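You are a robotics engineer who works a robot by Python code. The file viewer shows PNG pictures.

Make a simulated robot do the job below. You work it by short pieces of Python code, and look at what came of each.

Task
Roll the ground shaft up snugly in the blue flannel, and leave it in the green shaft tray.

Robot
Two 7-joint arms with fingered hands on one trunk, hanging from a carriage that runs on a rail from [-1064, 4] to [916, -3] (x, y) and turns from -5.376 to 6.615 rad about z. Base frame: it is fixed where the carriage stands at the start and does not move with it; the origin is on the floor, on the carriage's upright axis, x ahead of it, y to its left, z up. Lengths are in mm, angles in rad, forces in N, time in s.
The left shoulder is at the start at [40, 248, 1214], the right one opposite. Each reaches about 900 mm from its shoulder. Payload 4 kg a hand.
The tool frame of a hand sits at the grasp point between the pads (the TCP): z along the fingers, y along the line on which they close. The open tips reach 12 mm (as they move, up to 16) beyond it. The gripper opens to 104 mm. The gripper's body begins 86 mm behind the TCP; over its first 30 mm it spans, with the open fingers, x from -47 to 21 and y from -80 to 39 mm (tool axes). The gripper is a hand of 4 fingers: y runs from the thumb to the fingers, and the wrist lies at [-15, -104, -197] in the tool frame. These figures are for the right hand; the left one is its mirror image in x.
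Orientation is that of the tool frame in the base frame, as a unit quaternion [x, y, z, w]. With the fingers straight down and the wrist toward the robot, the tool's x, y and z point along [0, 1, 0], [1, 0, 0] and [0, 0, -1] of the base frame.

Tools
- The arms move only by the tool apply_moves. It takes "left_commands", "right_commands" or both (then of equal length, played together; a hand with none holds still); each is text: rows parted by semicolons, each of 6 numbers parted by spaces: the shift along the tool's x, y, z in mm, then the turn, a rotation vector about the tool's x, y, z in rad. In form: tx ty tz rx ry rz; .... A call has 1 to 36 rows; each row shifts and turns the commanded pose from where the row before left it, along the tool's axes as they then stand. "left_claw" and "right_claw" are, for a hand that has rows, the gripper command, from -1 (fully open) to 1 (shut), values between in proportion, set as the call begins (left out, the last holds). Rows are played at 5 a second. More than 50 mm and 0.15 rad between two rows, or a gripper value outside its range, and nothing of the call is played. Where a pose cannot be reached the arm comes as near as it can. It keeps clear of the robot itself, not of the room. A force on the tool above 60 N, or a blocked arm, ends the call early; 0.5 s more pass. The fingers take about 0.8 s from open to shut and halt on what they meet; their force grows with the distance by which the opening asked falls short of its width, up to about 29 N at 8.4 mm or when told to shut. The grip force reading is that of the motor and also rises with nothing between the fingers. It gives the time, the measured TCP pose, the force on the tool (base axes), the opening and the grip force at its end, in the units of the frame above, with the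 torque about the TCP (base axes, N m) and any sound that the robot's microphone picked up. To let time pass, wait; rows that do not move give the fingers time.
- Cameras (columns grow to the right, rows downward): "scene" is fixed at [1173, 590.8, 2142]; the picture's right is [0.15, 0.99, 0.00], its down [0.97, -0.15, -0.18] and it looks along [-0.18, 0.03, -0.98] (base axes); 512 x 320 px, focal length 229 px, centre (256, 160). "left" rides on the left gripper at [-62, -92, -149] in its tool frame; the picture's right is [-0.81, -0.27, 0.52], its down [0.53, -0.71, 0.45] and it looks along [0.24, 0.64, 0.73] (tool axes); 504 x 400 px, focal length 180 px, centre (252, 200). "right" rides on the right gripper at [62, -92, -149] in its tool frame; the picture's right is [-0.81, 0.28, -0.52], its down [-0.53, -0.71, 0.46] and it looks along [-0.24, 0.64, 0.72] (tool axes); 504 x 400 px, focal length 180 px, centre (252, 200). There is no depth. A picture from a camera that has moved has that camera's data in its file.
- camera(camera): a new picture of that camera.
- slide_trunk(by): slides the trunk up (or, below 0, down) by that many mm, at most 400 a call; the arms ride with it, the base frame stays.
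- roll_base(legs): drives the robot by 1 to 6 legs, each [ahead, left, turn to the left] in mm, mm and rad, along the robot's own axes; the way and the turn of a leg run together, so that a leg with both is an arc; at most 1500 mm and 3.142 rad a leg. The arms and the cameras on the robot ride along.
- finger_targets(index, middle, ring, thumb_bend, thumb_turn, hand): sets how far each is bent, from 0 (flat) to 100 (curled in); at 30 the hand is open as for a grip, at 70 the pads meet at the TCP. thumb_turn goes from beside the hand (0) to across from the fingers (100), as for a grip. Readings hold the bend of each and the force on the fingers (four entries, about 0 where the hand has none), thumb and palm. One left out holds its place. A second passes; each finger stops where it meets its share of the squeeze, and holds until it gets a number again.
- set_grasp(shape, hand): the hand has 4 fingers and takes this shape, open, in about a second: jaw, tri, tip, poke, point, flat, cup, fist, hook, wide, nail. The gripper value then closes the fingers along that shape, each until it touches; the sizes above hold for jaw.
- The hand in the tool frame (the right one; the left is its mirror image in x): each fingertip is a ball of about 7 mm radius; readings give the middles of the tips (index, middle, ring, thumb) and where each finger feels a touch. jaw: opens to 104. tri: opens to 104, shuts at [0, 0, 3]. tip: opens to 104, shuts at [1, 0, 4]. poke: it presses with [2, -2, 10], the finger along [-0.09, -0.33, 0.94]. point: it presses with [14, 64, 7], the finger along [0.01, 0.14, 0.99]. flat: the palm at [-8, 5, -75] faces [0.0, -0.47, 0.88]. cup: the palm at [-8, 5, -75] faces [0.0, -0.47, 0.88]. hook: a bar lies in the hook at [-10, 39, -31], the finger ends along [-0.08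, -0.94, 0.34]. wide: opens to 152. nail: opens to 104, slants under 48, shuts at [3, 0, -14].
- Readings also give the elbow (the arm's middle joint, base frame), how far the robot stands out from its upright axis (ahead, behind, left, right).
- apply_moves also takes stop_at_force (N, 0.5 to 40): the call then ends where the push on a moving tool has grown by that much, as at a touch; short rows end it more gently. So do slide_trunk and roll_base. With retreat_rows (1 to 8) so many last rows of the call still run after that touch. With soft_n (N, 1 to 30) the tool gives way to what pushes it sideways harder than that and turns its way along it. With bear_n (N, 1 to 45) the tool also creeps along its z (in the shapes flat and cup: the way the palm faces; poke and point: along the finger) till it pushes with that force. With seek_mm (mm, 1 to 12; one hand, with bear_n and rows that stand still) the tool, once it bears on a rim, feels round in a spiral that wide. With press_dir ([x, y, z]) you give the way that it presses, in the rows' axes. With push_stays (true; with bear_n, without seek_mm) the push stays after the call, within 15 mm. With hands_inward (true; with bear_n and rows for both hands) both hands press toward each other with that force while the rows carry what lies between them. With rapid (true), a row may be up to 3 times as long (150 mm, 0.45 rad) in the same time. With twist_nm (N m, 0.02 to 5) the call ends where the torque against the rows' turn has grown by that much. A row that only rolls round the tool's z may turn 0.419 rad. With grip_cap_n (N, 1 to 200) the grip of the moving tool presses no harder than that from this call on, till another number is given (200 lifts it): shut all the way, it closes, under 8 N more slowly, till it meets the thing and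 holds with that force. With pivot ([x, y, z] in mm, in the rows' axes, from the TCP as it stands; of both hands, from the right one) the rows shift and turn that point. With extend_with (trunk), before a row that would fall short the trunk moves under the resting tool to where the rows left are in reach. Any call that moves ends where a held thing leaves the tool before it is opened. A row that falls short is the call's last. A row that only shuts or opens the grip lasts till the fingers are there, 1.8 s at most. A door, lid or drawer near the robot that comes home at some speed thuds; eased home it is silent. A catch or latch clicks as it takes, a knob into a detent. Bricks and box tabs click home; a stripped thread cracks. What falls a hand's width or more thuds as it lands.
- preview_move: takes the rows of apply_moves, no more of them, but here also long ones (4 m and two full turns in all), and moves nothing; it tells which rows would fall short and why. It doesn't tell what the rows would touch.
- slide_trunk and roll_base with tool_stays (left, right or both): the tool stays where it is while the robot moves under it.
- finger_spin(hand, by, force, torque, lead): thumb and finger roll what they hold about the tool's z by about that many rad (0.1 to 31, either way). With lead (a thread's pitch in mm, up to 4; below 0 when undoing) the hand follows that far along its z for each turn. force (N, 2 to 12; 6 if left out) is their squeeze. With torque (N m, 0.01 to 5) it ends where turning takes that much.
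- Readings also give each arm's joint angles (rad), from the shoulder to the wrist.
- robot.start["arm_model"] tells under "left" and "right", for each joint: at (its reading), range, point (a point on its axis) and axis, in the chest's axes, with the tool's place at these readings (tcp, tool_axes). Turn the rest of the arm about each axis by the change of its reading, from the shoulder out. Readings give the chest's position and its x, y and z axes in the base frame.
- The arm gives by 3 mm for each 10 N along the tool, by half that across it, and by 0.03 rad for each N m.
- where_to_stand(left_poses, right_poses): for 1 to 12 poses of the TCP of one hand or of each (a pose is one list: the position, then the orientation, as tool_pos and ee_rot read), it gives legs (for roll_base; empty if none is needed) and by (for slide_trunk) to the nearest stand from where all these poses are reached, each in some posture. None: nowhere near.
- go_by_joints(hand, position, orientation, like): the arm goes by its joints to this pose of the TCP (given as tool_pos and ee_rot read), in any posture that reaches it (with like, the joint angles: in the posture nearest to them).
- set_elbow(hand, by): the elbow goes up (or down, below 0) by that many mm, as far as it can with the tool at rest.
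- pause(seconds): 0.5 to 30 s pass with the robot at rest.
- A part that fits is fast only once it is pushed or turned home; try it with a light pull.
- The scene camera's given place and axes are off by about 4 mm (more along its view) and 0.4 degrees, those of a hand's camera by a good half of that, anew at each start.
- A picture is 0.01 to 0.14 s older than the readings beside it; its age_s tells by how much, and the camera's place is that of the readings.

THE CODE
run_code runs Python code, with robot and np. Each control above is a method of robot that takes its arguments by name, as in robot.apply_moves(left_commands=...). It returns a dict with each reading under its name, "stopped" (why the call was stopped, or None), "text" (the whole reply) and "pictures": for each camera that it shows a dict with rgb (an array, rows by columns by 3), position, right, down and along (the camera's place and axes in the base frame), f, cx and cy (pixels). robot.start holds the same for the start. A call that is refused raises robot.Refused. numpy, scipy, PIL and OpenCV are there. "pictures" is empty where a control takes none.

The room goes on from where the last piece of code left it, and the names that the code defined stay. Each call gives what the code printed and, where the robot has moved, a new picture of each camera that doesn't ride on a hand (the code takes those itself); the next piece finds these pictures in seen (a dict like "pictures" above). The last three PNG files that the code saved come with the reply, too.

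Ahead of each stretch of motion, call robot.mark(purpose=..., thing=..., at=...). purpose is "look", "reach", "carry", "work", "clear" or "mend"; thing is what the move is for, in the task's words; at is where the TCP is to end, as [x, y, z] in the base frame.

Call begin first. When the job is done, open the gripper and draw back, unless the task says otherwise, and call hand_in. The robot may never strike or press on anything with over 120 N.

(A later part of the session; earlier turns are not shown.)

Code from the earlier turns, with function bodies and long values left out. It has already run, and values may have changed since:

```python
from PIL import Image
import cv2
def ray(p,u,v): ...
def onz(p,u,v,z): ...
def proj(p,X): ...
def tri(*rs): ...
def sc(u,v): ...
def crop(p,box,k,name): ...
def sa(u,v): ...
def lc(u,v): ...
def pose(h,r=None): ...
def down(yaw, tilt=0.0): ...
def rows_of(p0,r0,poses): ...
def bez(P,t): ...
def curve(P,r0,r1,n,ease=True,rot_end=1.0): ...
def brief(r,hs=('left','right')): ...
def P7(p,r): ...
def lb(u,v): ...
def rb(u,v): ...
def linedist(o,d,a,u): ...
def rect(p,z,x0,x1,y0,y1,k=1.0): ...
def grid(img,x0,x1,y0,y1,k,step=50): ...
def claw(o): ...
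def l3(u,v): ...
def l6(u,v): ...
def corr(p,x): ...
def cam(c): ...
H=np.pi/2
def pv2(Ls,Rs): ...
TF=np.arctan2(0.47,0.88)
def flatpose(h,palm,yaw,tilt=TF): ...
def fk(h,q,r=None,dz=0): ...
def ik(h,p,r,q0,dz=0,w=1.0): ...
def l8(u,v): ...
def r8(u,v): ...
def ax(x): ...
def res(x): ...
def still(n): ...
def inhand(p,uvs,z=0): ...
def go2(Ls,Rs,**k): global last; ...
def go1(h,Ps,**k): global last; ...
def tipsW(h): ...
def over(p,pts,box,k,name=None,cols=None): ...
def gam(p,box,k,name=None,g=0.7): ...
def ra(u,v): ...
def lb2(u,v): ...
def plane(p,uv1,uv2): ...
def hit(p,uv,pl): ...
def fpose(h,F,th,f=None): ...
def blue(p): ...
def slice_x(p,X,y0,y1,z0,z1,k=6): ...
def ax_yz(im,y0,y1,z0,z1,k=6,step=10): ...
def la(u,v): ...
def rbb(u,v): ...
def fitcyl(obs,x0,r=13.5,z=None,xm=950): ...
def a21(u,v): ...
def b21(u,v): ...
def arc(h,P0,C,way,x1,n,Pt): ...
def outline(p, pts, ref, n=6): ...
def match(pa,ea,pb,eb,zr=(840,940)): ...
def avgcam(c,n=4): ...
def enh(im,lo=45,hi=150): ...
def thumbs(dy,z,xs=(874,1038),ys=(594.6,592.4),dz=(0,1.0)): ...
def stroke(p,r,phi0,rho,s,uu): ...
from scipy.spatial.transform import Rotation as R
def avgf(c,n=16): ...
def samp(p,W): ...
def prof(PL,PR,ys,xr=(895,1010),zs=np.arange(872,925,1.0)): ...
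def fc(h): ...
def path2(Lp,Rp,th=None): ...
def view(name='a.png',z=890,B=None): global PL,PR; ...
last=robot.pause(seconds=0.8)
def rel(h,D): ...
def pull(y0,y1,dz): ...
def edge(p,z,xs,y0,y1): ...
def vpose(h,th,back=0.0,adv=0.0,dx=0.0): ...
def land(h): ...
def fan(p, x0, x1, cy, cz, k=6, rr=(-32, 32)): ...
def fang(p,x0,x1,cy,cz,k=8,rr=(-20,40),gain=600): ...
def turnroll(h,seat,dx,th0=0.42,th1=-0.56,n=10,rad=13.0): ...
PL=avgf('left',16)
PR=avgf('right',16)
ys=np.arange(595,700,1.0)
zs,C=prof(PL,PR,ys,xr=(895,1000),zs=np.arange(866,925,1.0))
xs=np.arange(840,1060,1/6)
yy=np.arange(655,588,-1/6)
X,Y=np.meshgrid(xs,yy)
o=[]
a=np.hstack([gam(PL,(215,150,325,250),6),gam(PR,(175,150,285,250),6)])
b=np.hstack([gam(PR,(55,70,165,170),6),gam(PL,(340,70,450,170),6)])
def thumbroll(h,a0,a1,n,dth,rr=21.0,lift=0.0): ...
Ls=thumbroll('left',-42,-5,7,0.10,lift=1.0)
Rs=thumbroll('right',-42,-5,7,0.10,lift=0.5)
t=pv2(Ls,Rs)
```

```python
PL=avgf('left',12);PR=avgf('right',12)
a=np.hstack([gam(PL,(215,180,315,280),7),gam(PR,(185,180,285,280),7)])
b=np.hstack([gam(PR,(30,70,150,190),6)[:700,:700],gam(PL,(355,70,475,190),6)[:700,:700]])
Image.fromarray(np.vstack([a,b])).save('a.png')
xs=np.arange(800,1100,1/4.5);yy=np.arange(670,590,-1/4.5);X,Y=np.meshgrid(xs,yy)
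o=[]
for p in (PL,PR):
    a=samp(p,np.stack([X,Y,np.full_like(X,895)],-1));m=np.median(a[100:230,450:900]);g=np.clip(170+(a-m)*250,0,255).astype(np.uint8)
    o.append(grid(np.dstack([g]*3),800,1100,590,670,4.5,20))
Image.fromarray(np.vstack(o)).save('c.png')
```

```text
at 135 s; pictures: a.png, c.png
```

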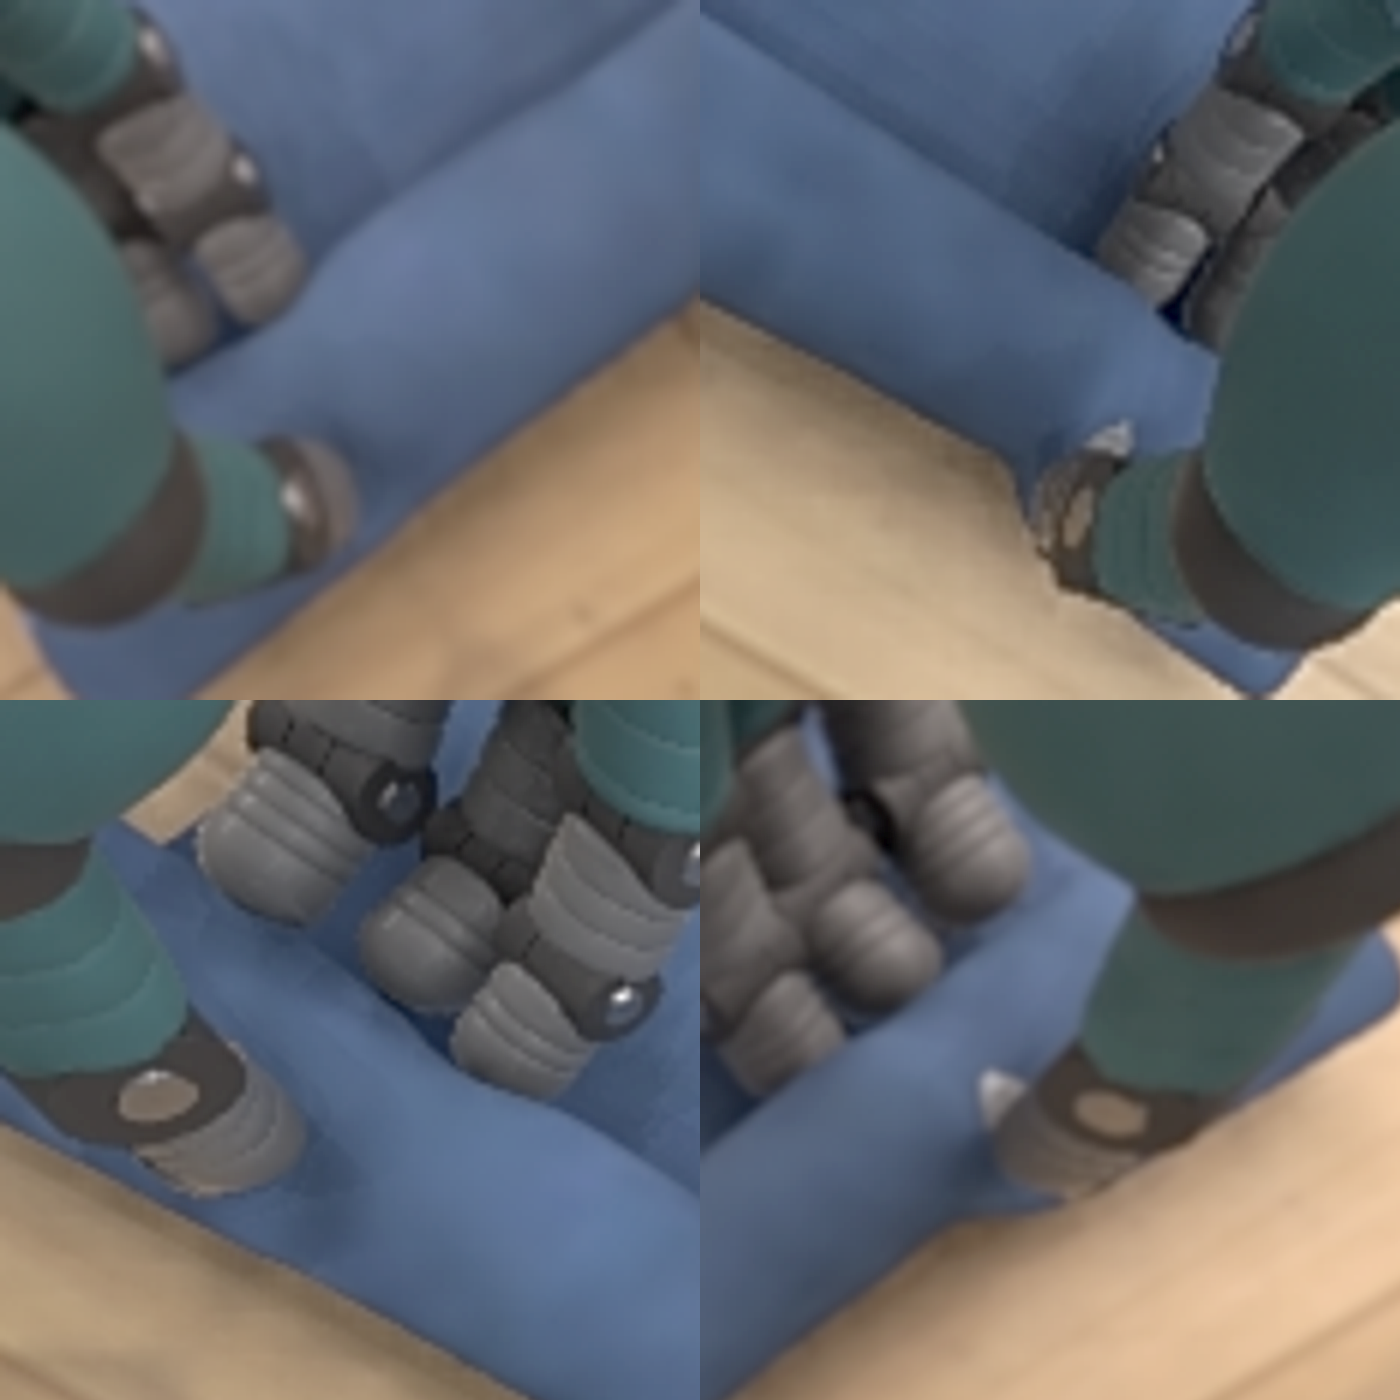

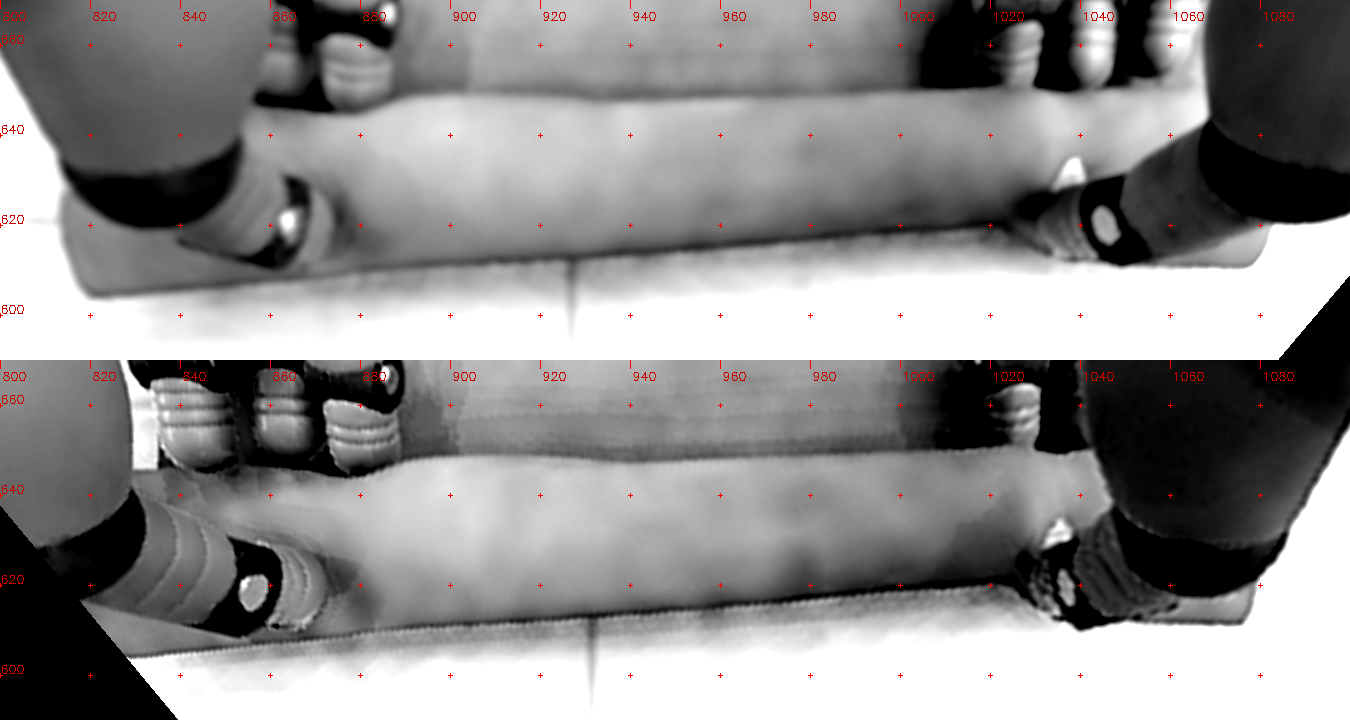

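```python
def off(h):
    p,r=pose(h);f=np.array([0,-22.5,3.4]);c=p+r.apply(f);out=[]
    for d,a in (((0,1,2.5),0.12),((0,2,9),0.25)):
        ri=r*R.from_rotvec([-a,0,0]);out.append((c+np.array(d)-ri.apply(f),ri))
    return out
Ls=off('left');Rs=off('right')
pL=np.array([775,780,948.]);rL=down(0.7,0.85)
Ls+=curve([Ls[-1][0],Ls[-1][0]+np.array([-5,0,60.]),np.array([775,700,985.]),pL],Ls[-1][1],rL,12)
pR,rR=flatpose('right',(952,535,980),H)
Rs+=curve([Rs[-1][0],Rs[-1][0]+np.array([0,0,55.]),np.array([1010,575,965.]),pR],Rs[-1][1],rR,12)
print(TF,pR)
for (p,r),(q,s) in zip(Ls,Rs):
    cl=p+r.apply([-62,-92,-149]);cr=q+s.apply([62,-92,-149])
    print(np.round(p),np.round(q),'cams',round(np.linalg.norm(cl-cr)),'Rtips',np.round(q+s.apply([[0,20,4],[0,-22,4]]))[:,1:].tolist())
pl,rl=pose('left');pr,rr=pose('right');print(pv2(Ls,Rs))
```

```text
0.49054694882690936 [944.  565.9 911.5]
[875. 643. 909.] [1032.  645.  906.] cams 39 Rtips [[663.0, 895.0], [623.0, 909.0]]
[875. 645. 919.] [1032.  647.  915.] cams 42 Rtips [[666.0, 907.0], [625.0, 916.0]]
[873. 645. 928.] [1032.  646.  923.] cams 50 Rtips [[665.0, 916.0], [624.0, 923.0]]
[868. 648. 941.] [1031.  644.  933.] cams 64 Rtips [[663.0, 927.0], [621.0, 932.0]]
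[858. 654. 953.] [1028.  637.  944.] cams 82 Rtips [[656.0, 939.0], [614.0, 942.0]]
[844. 664. 962.] [1022.  625.  952.] cams 105 Rtips [[645.0, 948.0], [603.0, 948.0]]
[829. 677. 968.] [1014.  611.  954.] cams 132 Rtips [[631.0, 951.0], [590.0, 949.0]]
[814. 692. 971.] [1003.  598.  952.] cams 161 Rtips [[619.0, 951.0], [577.0, 945.0]]
[800. 709. 970.] [992. 587. 946.] cams 190 Rtips [[608.0, 946.0], [566.0, 938.0]]
[789. 726. 967.] [980. 579. 939.] cams 217 Rtips [[599.0, 940.0], [559.0, 929.0]]
[782. 743. 963.] [969. 573. 931.] cams 241 Rtips [[593.0, 934.0], [553.0, 919.0]]
[777. 758. 957.] [958. 569. 923.] cams 262 Rtips [[589.0, 927.0], [550.0, 910.0]]
[775. 771. 952.] [950. 567. 916.] cams 277 Rtips [[587.0, 922.0], [549.0, 903.0]]
[775. 780. 948.] [944. 566. 911.] cams 288 Rtips [[585.0, 917.0], [548.0, 898.0]]
every row is in reach
left fingertips at the last pose, as now bent (base frame): [[789.0, 784.0, 958.0], [779.0, 798.0, 960.0], [764.0, 806.0, 958.0], [767.0, 773.0, 932.0]]
right fingertips at the last pose, as now bent (base frame): [[938.0, 584.0, 915.0], [955.0, 585.0, 916.0], [971.0, 583.0, 918.0], [944.0, 549.0, 898.0]]
at 135 s; pictures: scene
```

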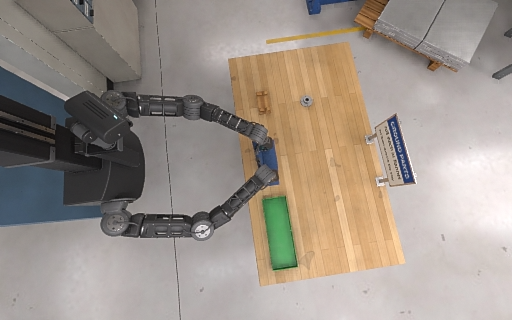

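```python
Rs=off('right');pR,rR=flatpose('right',(952,535,990),H)
Rs+=curve([Rs[-1][0],Rs[-1][0]+np.array([0,0,50.]),np.array([1010,580,962.]),pR],Rs[-1][1],rR,12)
robot.mark(purpose='reach',thing='blue flannel',at=[float(v) for v in pR])
go2(Ls,Rs);brief(last)
if last['stopped'] is None:
    last=robot.set_grasp(shape='flat',hand='right');brief(last,('right',));print(tipsW('right'))
PL=avgcam('left',8);PR=avgcam('right',8)
Image.fromarray(np.vstack([gam(PL,(150,80,504,330),4),gam(PR,(50,130,404,330),4)])).resize((1100,1398),Image.LANCZOS).save('a.png')
print(PL['position'],PR['position'])
```

```text
t 138.3 stopped None
left pos [773.4, 778.2, 950.1] q [0.384, 0.826, 0.376, 0.17] F [0.4, 0.0, -0.1] T [-0.02, -0.02, 0.02] open 25.4 grip 0.0
   bend [61.0, 60.0, 60.0, 61.0, 100.0] ff [0.0, 0.0, 0.0, 0.0, 0.1, 0.1] tips [[-6.0, 19.7, 4.5], [10.2, 19.6, 4.6], [27.2, 20.2, -0.6], [-0.9, -20.5, 2.8]]
   joints [0.857, 0.297, -0.426, 0.796, 1.977, -0.777, -1.508] elbow [581.0, 296.4, 1029.1]
right pos [943.1, 564.5, 920.1] q [-0.002, 0.969, 0.246, 0.001] F [1.5, 0.8, 0.4] T [0.0, 0.0, -0.03] open 25.7 grip 0.1
   bend [60.0, 60.0, 60.0, 60.0, 100.0] ff [0.0, 0.1, 0.0, 0.0, 0.0, 0.0] tips [[5.2, 20.5, 3.3], [-11.3, 20.0, 4.3], [-26.8, 20.0, 1.0], [-0.7, -20.3, 3.9]]
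   joints [0.883, 0.51, -1.333, 1.943, -0.136, -1.375, 1.375] elbow [1292.6, 265.1, 1028.2]
t 139.2 stopped None
right pos [943.5, 564.7, 920.3] q [-0.001, 0.969, 0.246, 0.002] F [0.3, -0.1, 0.2] T [0.0, -0.02, 0.04] open 96.1 grip 0.0
   bend [2.0, 3.0, 1.0, 33.0, 10.0] ff [0.0, 0.1, 0.0, 0.0, 0.1, 0.0] tips [[10.8, 94.6, -21.9], [-11.0, 101.4, -15.2], [-32.5, 96.0, -20.7], [45.5, 54.2, -46.6]]
   joints [0.883, 0.511, -1.333, 1.943, -0.134, -1.375, 1.375] elbow [1292.6, 265.1, 1028.2]
[[932.3 637.4 984.6]
 [954.2 646.6 982.1]
 [975.6 639.2 984.4]
 [897.7 590.1 986.9]]
[677.3 620.1 972.1] [ 883.2  411.4 1005.2]
at 139 s; pictures: scene, a.png
```

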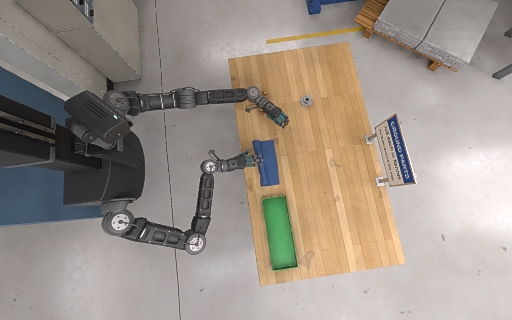

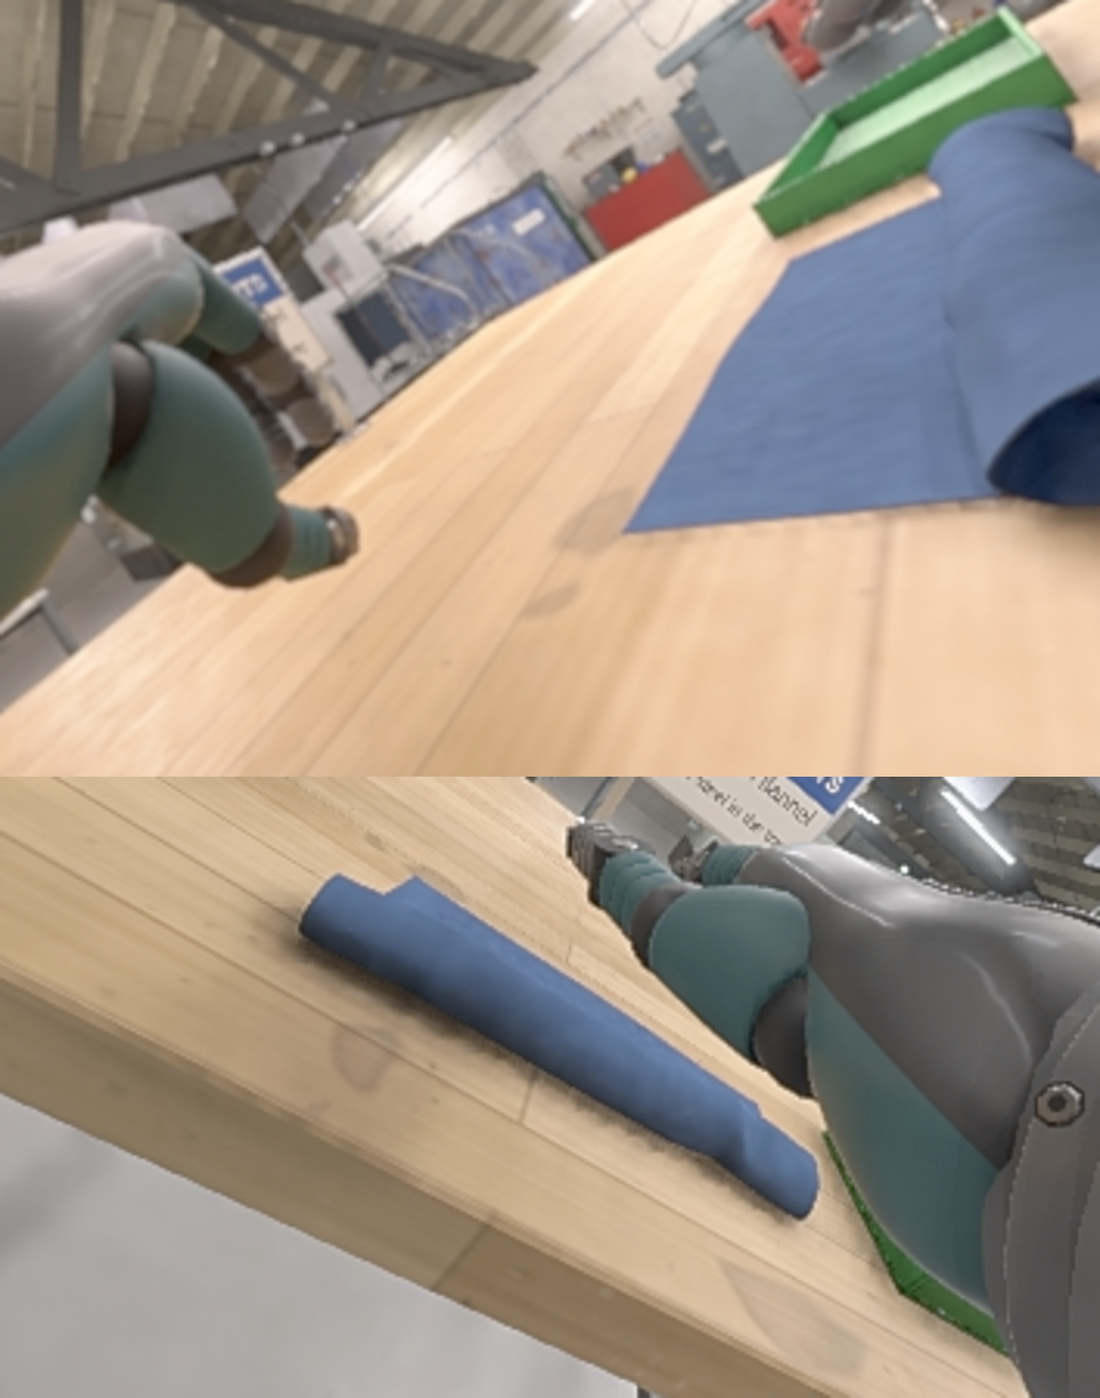

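```python
def virt(p,target,f=1200,w=1200,h=700,g=0.7):
    c=p['position'];a=np.array(target,float)-c;a/=np.linalg.norm(a);r=np.cross(a,[0,0,1.]);r/=np.linalg.norm(r);d=np.cross(a,r)
    U,V=np.meshgrid(np.arange(w)-w/2+.5,np.arange(h)-h/2+.5);D=a+U[...,None]/f*r+V[...,None]/f*d;zz=D@p['along']
    u=p['cx']+p['f']*(D@p['right'])/zz-0.5;v=p['cy']+p['f']*(D@p['down'])/zz-0.5
    src=p.get('f32',p['rgb'].astype(np.float32))
    im=cv2.remap(src,u.astype(np.float32),v.astype(np.float32),cv2.INTER_CUBIC)
    im=(255*np.clip(im/255,0,1)**g).astype(np.uint8)
    return dict(rgb=im,position=c,right=r,down=d,along=a,f=f,cx=w/2,cy=h/2)
def circ(v,x,y,z,rad,col=(255,255,0)):
    for t in np.linspace(0,2*np.pi,24,endpoint=False):
        u=proj(v,np.array([x,y+rad*np.sin(t),z+rad*np.cos(t)]));cv2.circle(v['rgb'],(int(u[0]),int(u[1])),1,col,-1)
PL=avgf('left',12);PR=avgf('right',12)
v=virt(PL,(880,660,915),f=1400,w=1300,h=800,g=0.6)
for x,y in ((828,628),(955,633),(1080,638)): circ(v,x,y,893,14.5)
for y in range(600,740,20):
    u=proj(v,np.array([828,y,880.]));cv2.drawMarker(v['rgb'],(int(u[0]),int(u[1])),(255,0,0),0,7,1);cv2.putText(v['rgb'],str(y),(int(u[0])-12,int(u[1])+18),0,0.4,(200,0,0),1)
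Image.fromarray(v['rgb']).save('a.png')
Image.fromarray(fan(PR,810,1100,633,893.5,4.5,(-32,45))).save('c.png')
```

```text
at 139 s; pictures: a.png, c.png
```

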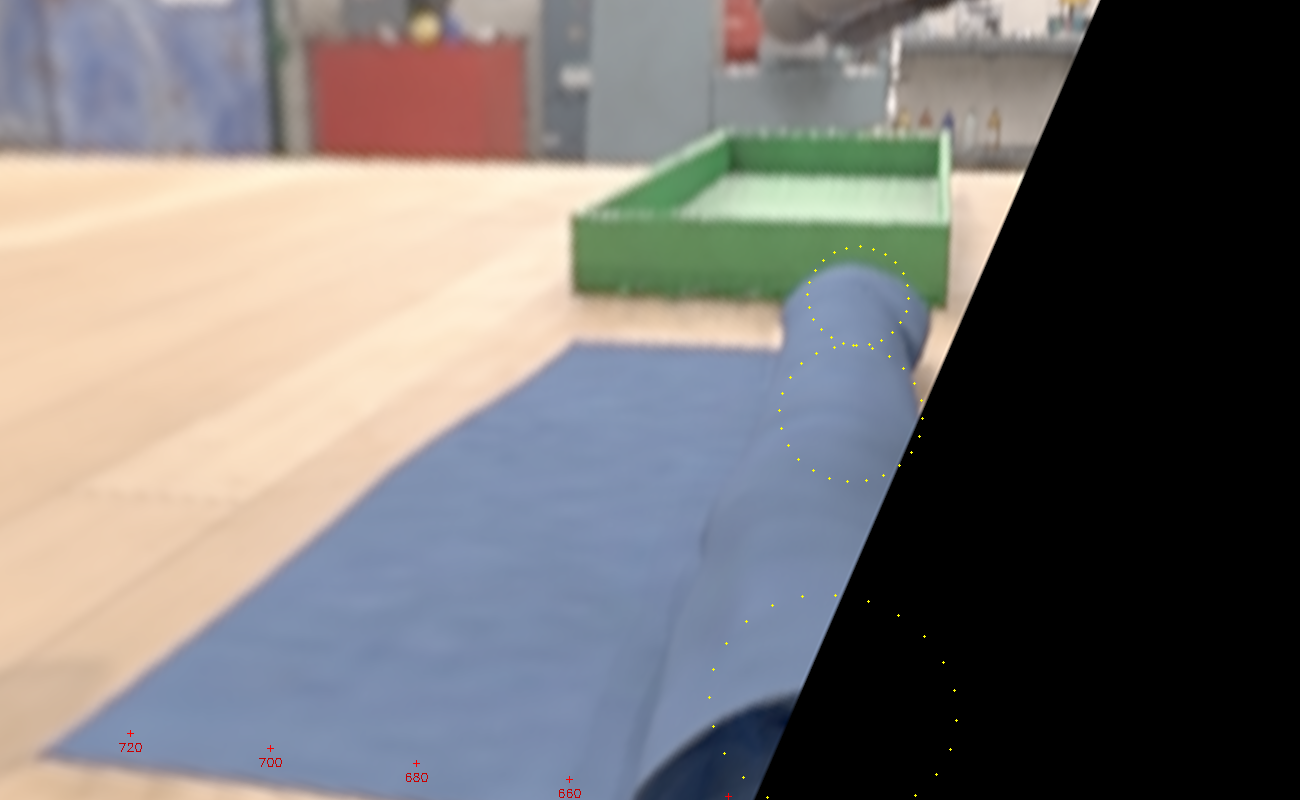

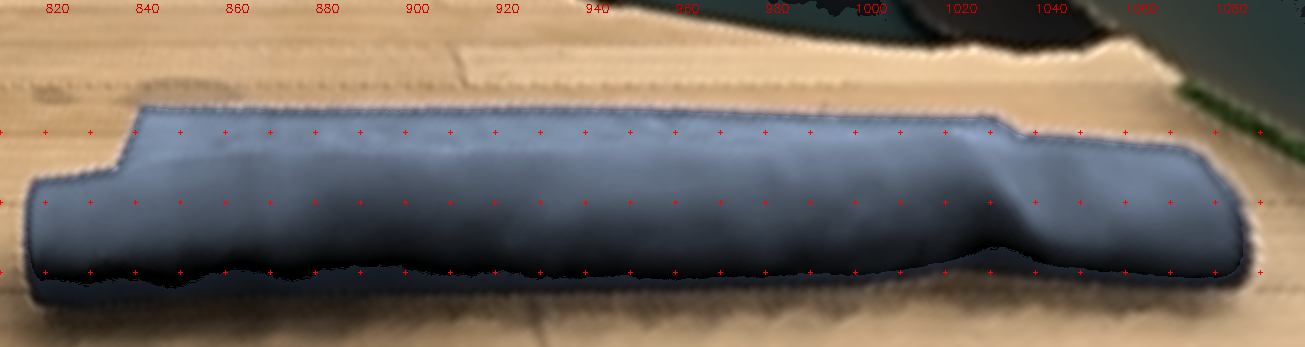

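```python
v=virt(PL,(835,655,890),f=1800,w=1200,h=800,g=0.5)
for y in range(600,740,10):
    u=proj(v,np.array([822,y,880.]));cv2.drawMarker(v['rgb'],(int(u[0]),int(u[1])),(255,0,0),0,7,1);cv2.putText(v['rgb'],str(y),(int(u[0])-12,int(u[1])+18),0,0.4,(200,0,0),1)
circ(v,851,629,893,13)
Image.fromarray(v['rgb']).save('a.png')
```

```text
at 139 s; pictures: a.png
```

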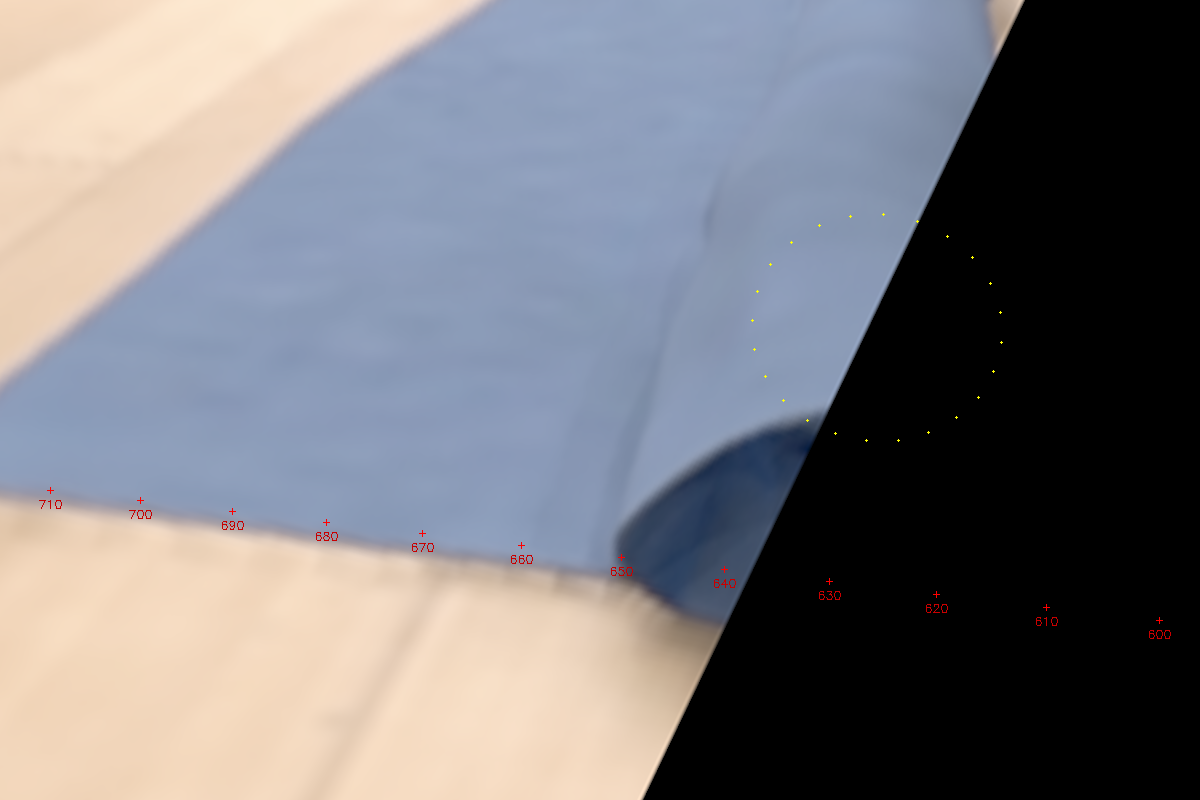

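```python
Ps=rel('right',[(1,0,-12),(1.5,0,-32),(2,0,-50),(2,0,-60),(2,0,-63)])
robot.mark(purpose='reach',thing='blue flannel',at=[float(v) for v in Ps[-1][0]])
go1('right',Ps);brief(last,('right',));print(tipsW('right'))
PL=avgf('left',8);PR=avgf('right',8)
v=virt(PL,(930,630,915),f=1800,w=1200,h=600,g=0.6);circ(v,955,633,893.5,14.5)
w=virt(PR,(950,630,905),f=800,w=1200,h=500,g=0.6)
Image.fromarray(np.vstack([v['rgb'],w['rgb']])).save('a.png')
```

```text
t 140.6 stopped None
right pos [945.5, 564.8, 857.1] q [-0.002, 0.969, 0.246, 0.001] F [0.5, -0.6, 0.4] T [0.0, -0.02, 0.02] open 96.1 grip 0.0
   bend [0.0, 3.0, 1.0, 70.0, 0.0] ff [0.0, 0.0, 0.1, 0.1, 0.0, 0.0] tips [[10.4, 96.1, -24.8], [-10.4, 99.5, -11.9], [-32.5, 94.8, -19.7], [39.2, 57.0, -47.2]]
   joints [0.81, 0.497, -1.388, 1.829, -0.248, -1.278, 1.464] elbow [1288.2, 251.5, 1010.3]
[[934.7 637.4 924.7]
 [955.5 646.6 915. ]
 [977.6 638.8 919.7]
 [906.  592.3 925.7]]
at 141 s; pictures: scene, a.png
```

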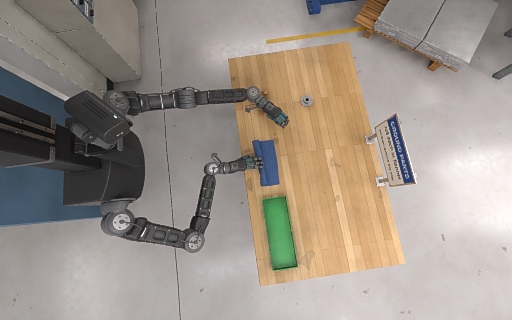

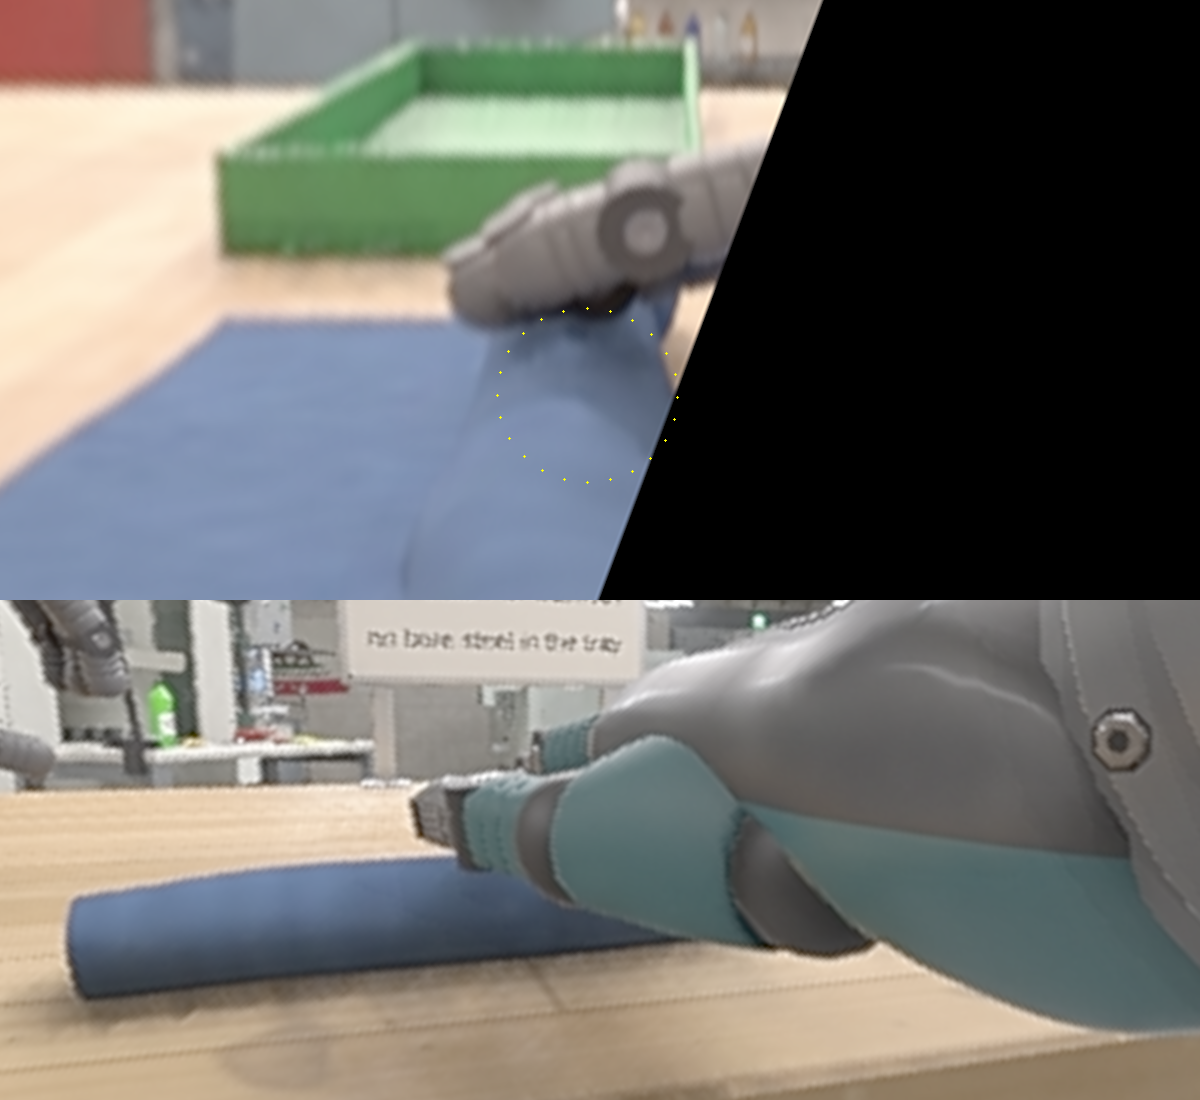

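```python
D=[(0,0,-1.0),(0,0,-1.8),(0,0,-2.0)]
for y in (4,11,20,30,40,50,60,69,75,78): D.append((0,y,-2.0-0.115*y))
Ps=rel('right',D)
robot.mark(purpose='work',thing='blue flannel',at=[float(v) for v in Ps[-1][0]])
go1('right',Ps,bear_n=4);brief(last,('right',));print(tipsW('right'));print([l for l in last['text'].split('\n') if 'touch' in l])
def side(yc):
    global PL,PR
    PL=avgf('left',8);PR=avgf('right',8)
    v=virt(PL,(860,yc+15,897),f=1400,w=1200,h=700,g=0.55)
    circ(v,955,yc,893.5,15.5);circ(v,851,yc-4,893.5,13)
    for y in range(600,790,20):
        u=proj(v,np.array([822,y,880.]));cv2.drawMarker(v['rgb'],(int(u[0]),int(u[1])),(255,0,0),0,7,1);cv2.putText(v['rgb'],str(y),(int(u[0])-12,int(u[1])+18),0,0.4,(200,0,0),1)
    w=virt(PR,(930,yc,900),f=800,w=1200,h=500,g=0.6)
    Image.fromarray(np.vstack([v['rgb'],w['rgb']])).save('a.png')
side(672)
```

```text
t 143.7 stopped None
right pos [942.8, 645.4, 847.2] q [0.002, 0.969, 0.249, -0.004] F [-0.7, 0.9, 6.7] T [0.1, 0.19, 0.05] open 96.1 grip 0.0
   bend [0.0, 0.0, 0.0, 32.0, 2.0] ff [0.1, 0.1, 0.0, 0.0, 0.9, 0.0] tips [[10.4, 96.1, -24.8], [-11.4, 106.1, -19.0], [-33.3, 98.9, -25.0], [40.6, 57.5, -47.3]]
   joints [0.855, 0.389, -1.33, 1.539, -0.216, -1.087, 1.443] elbow [1255.5, 268.5, 1015.1]
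[[933.1 717.7 915.3]
 [954.9 729.2 914.9]
 [976.8 719.9 916.5]
 [902.9 673.  916.7]]
['right_touch: [-, -, -, [39.2, 49.1, -43.7]]']
at 151 s; pictures: scene, a.png
```

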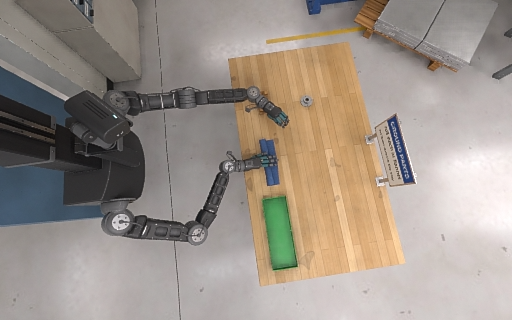

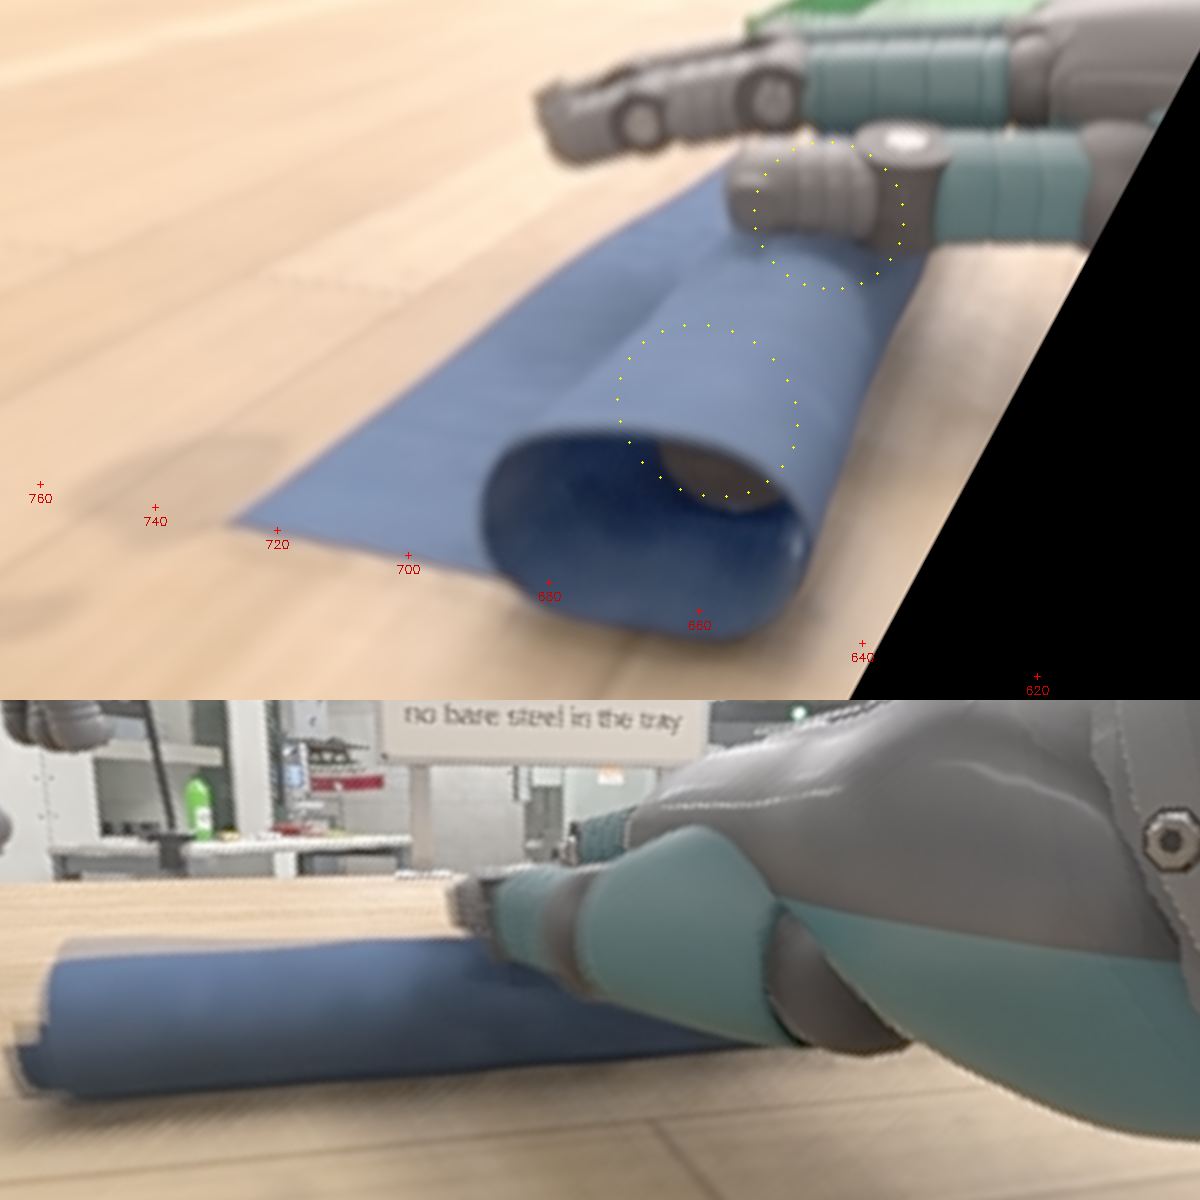

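```python
r=robot.camera(camera='right');print({k:r[k] for k in r if k.startswith('right') or k=='clock'})
side(668)
Image.fromarray(fan(PR,800,1000,668,893.5,6,(-32,32))).save('c.png')
```

```text
{}
at 160 s; pictures: a.png, c.png
```

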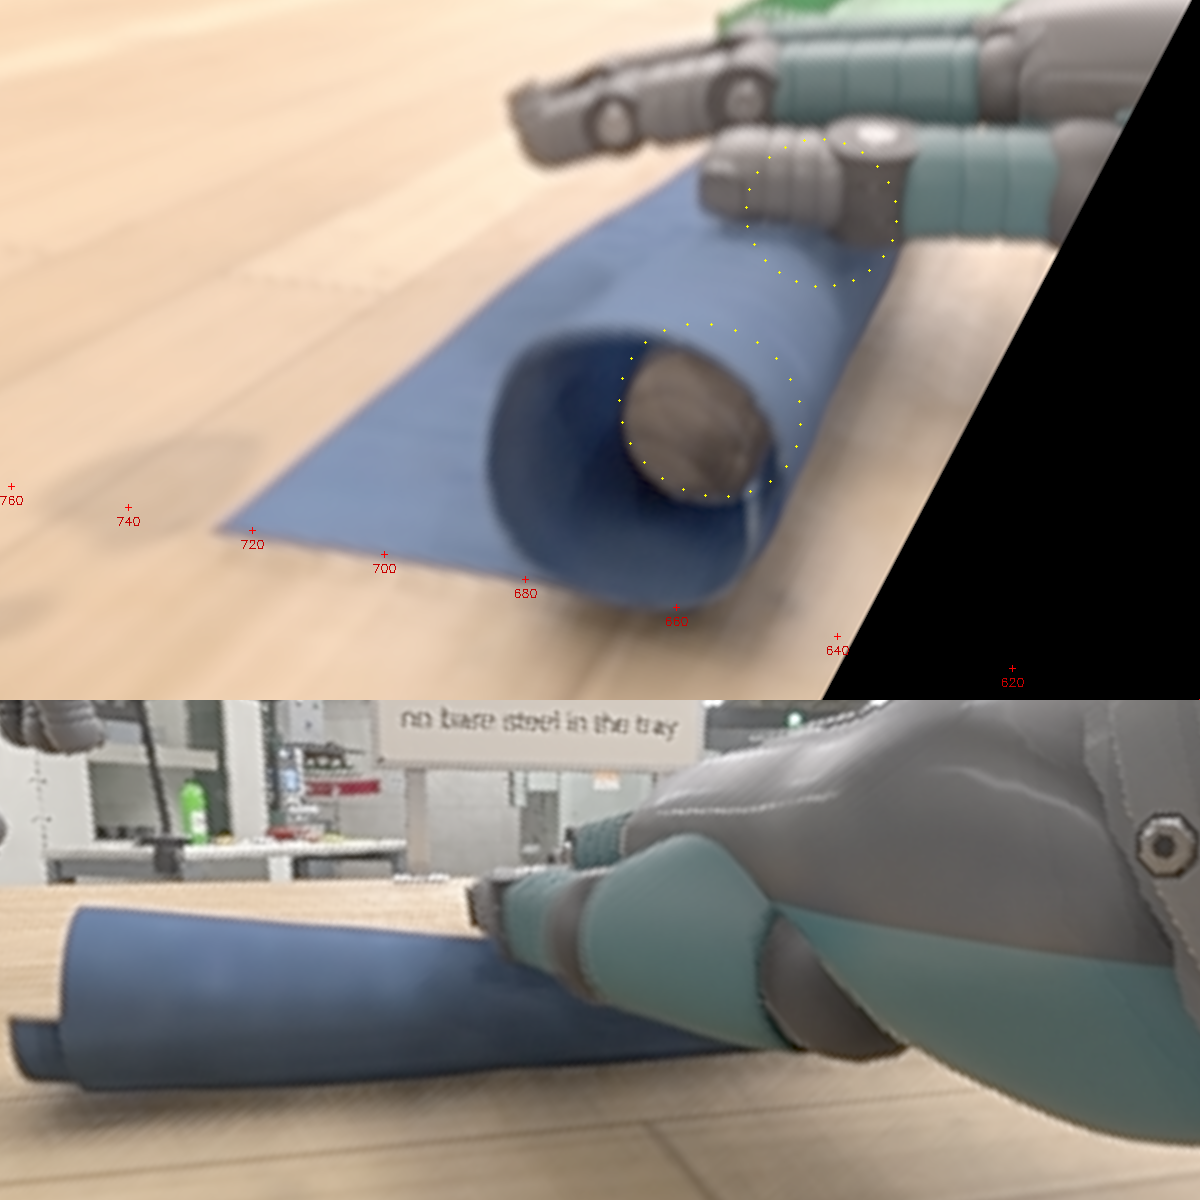

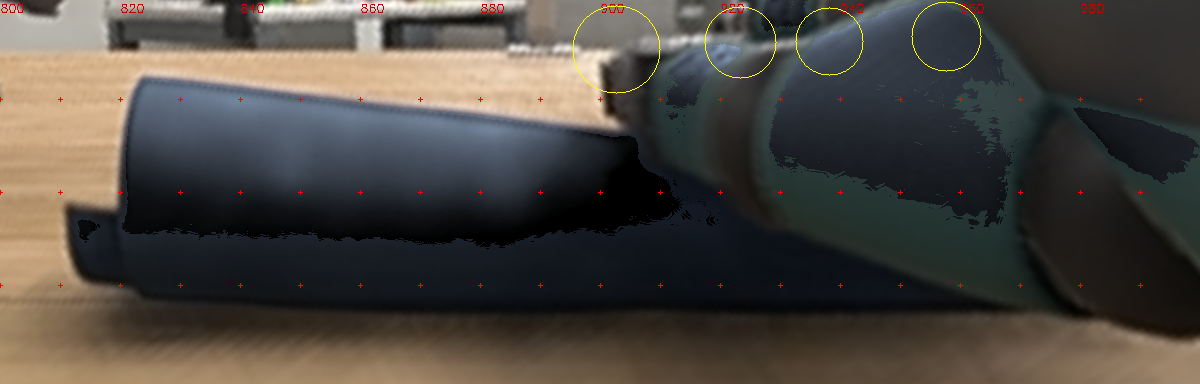

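```python
D=[(0,y,0.4+0.012*y) for y in (3,9,18,28,39,50,61,72,82,90,95,97)]
Ps=rel('right',D)
robot.mark(purpose='work',thing='blue flannel',at=[float(v) for v in Ps[-1][0]])
go1('right',Ps,bear_n=4);brief(last,('right',));print(tipsW('right'));print([l for l in last['text'].split('\n') if 'touch' in l])
_=cam('left');_=cam('left')
side(712)
```

```text
t 163.6 stopped None
right pos [943.9, 741.1, 850.3] q [0.001, 0.97, 0.245, -0.002] F [-0.8, -2.0, 5.3] T [-0.09, 0.07, 0.02] open 96.1 grip 0.1
   bend [0.0, 0.0, 0.0, 70.0, 0.0] ff [0.0, 0.0, 0.1, 0.1, 0.1, 0.0] tips [[10.4, 96.1, -24.8], [-11.4, 106.1, -19.0], [-33.6, 98.1, -23.9], [35.0, 58.2, -46.8]]
   joints [0.963, 0.209, -1.269, 1.114, -0.134, -0.85, 1.36] elbow [1199.2, 301.2, 1035.0]
[[933.9 813.9 917.8]
 [955.7 825.4 917.4]
 [977.9 816.1 917.8]
 [909.2 770.1 919.3]]
[]
at 165 s; pictures: scene, a.png
```

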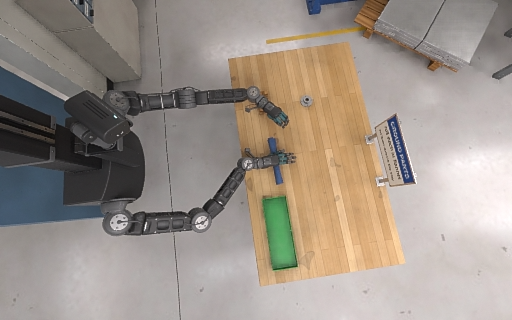

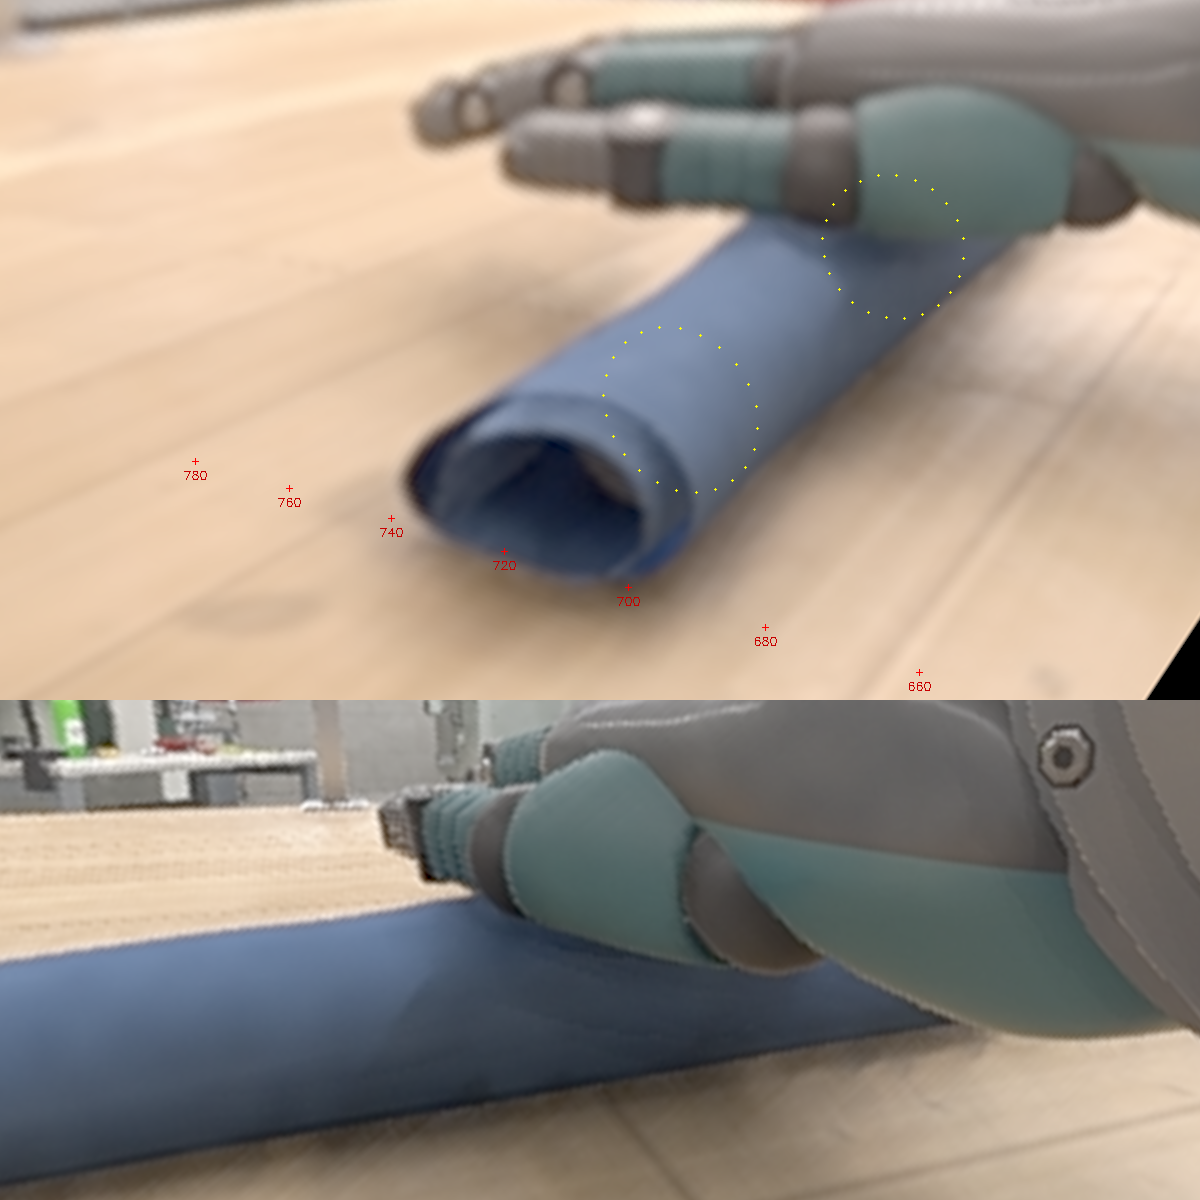

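```python
p,r=pose('right');f=np.array([-8,5,-75.]);c=p+r.apply(f)
rG=down(H,0.0);pG=np.array([946,712,946.]);cG=pG+rG.apply(f)
Ps=[(p+np.array([0,0,5.]),r),(p+np.array([0,0,15.]),r)]
for q,s in curve([c+np.array([0,0,15.]),cG],r,rG,5): Ps.append((q-s.apply(f),s))
for q,s in Ps: print(np.round(q),np.round(q+s.apply([[-11,106,-19],[35,58,-47]])).tolist())
t=robot.preview_move(right_commands=rows_of(p,r,Ps))['text'];print(t)
if 'every row is in reach' in t:
    robot.mark(purpose='reach',thing='ground shaft rolled in the blue flannel',at=[946.,712.,898.])
    go1('right',Ps)
    last=robot.set_grasp(shape='jaw',hand='right');brief(last,('right',));print(tipsW('right'))
    _=cam('left');_=cam('left')
    PL=avgf('left',8);PR=avgf('right',8)
    v=virt(PL,(900,720,900),f=1600,w=1240,h=640,g=0.55);circ(v,955,712,895,15.5);circ(v,850,709,895,13);circ(v,1075,715,895,15.5)
    B2=(800,1110,660,770)
    Image.fromarray(np.vstack([v['rgb'],grid(enh(rect(PR,895,*B2,4)),*B2,4,20)])).save('a.png');print(PR['position'])
```

```text
[944. 741. 855.] [[955.0, 825.0, 922.0], [909.0, 770.0, 924.0]]
[944. 741. 865.] [[955.0, 825.0, 932.0], [909.0, 770.0, 934.0]]
[944. 737. 876.] [[956.0, 826.0, 937.0], [909.0, 771.0, 943.0]]
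[945. 731. 893.] [[956.0, 826.0, 944.0], [910.0, 772.0, 956.0]]
[945. 723. 914.] [[956.0, 824.0, 952.0], [910.0, 772.0, 971.0]]
[946. 716. 933.] [[957.0, 821.0, 960.0], [911.0, 771.0, 984.0]]
[946. 712. 946.] [[957.0, 818.0, 965.0], [911.0, 770.0, 993.0]]
every row is in reach
right fingertips at the last pose, as now bent (base frame): [[936.0, 807.0, 968.0], [958.0, 817.0, 962.0], [980.0, 809.0, 967.0], [911.0, 769.0, 989.0]]
t 168.7 stopped None
right pos [947.7, 710.8, 940.6] q [0.0, 1.0, 0.0, 0.005] F [0.5, 0.6, -0.5] T [0.01, -0.01, -0.02] open 97.2 grip 0.0
   bend [29.0, 29.0, 26.0, 32.0, 87.0] ff [0.0, 0.0, 0.0, 0.0, 0.0, 0.0] tips [[6.5, 60.7, 2.4], [-11.5, 59.8, 4.4], [-27.9, 65.0, -0.6], [10.8, -50.4, 3.3]]
   joints [1.194, 0.173, -1.129, 1.089, 0.599, -1.255, 0.824] elbow [1188.1, 337.5, 1105.9]
[[941.2 771.5 938.1]
 [959.2 770.6 936.3]
 [975.6 775.8 941.5]
 [936.9 660.4 937.2]]
[ 885.7  617.5 1090. ]
at 169 s; pictures: scene, a.png
```

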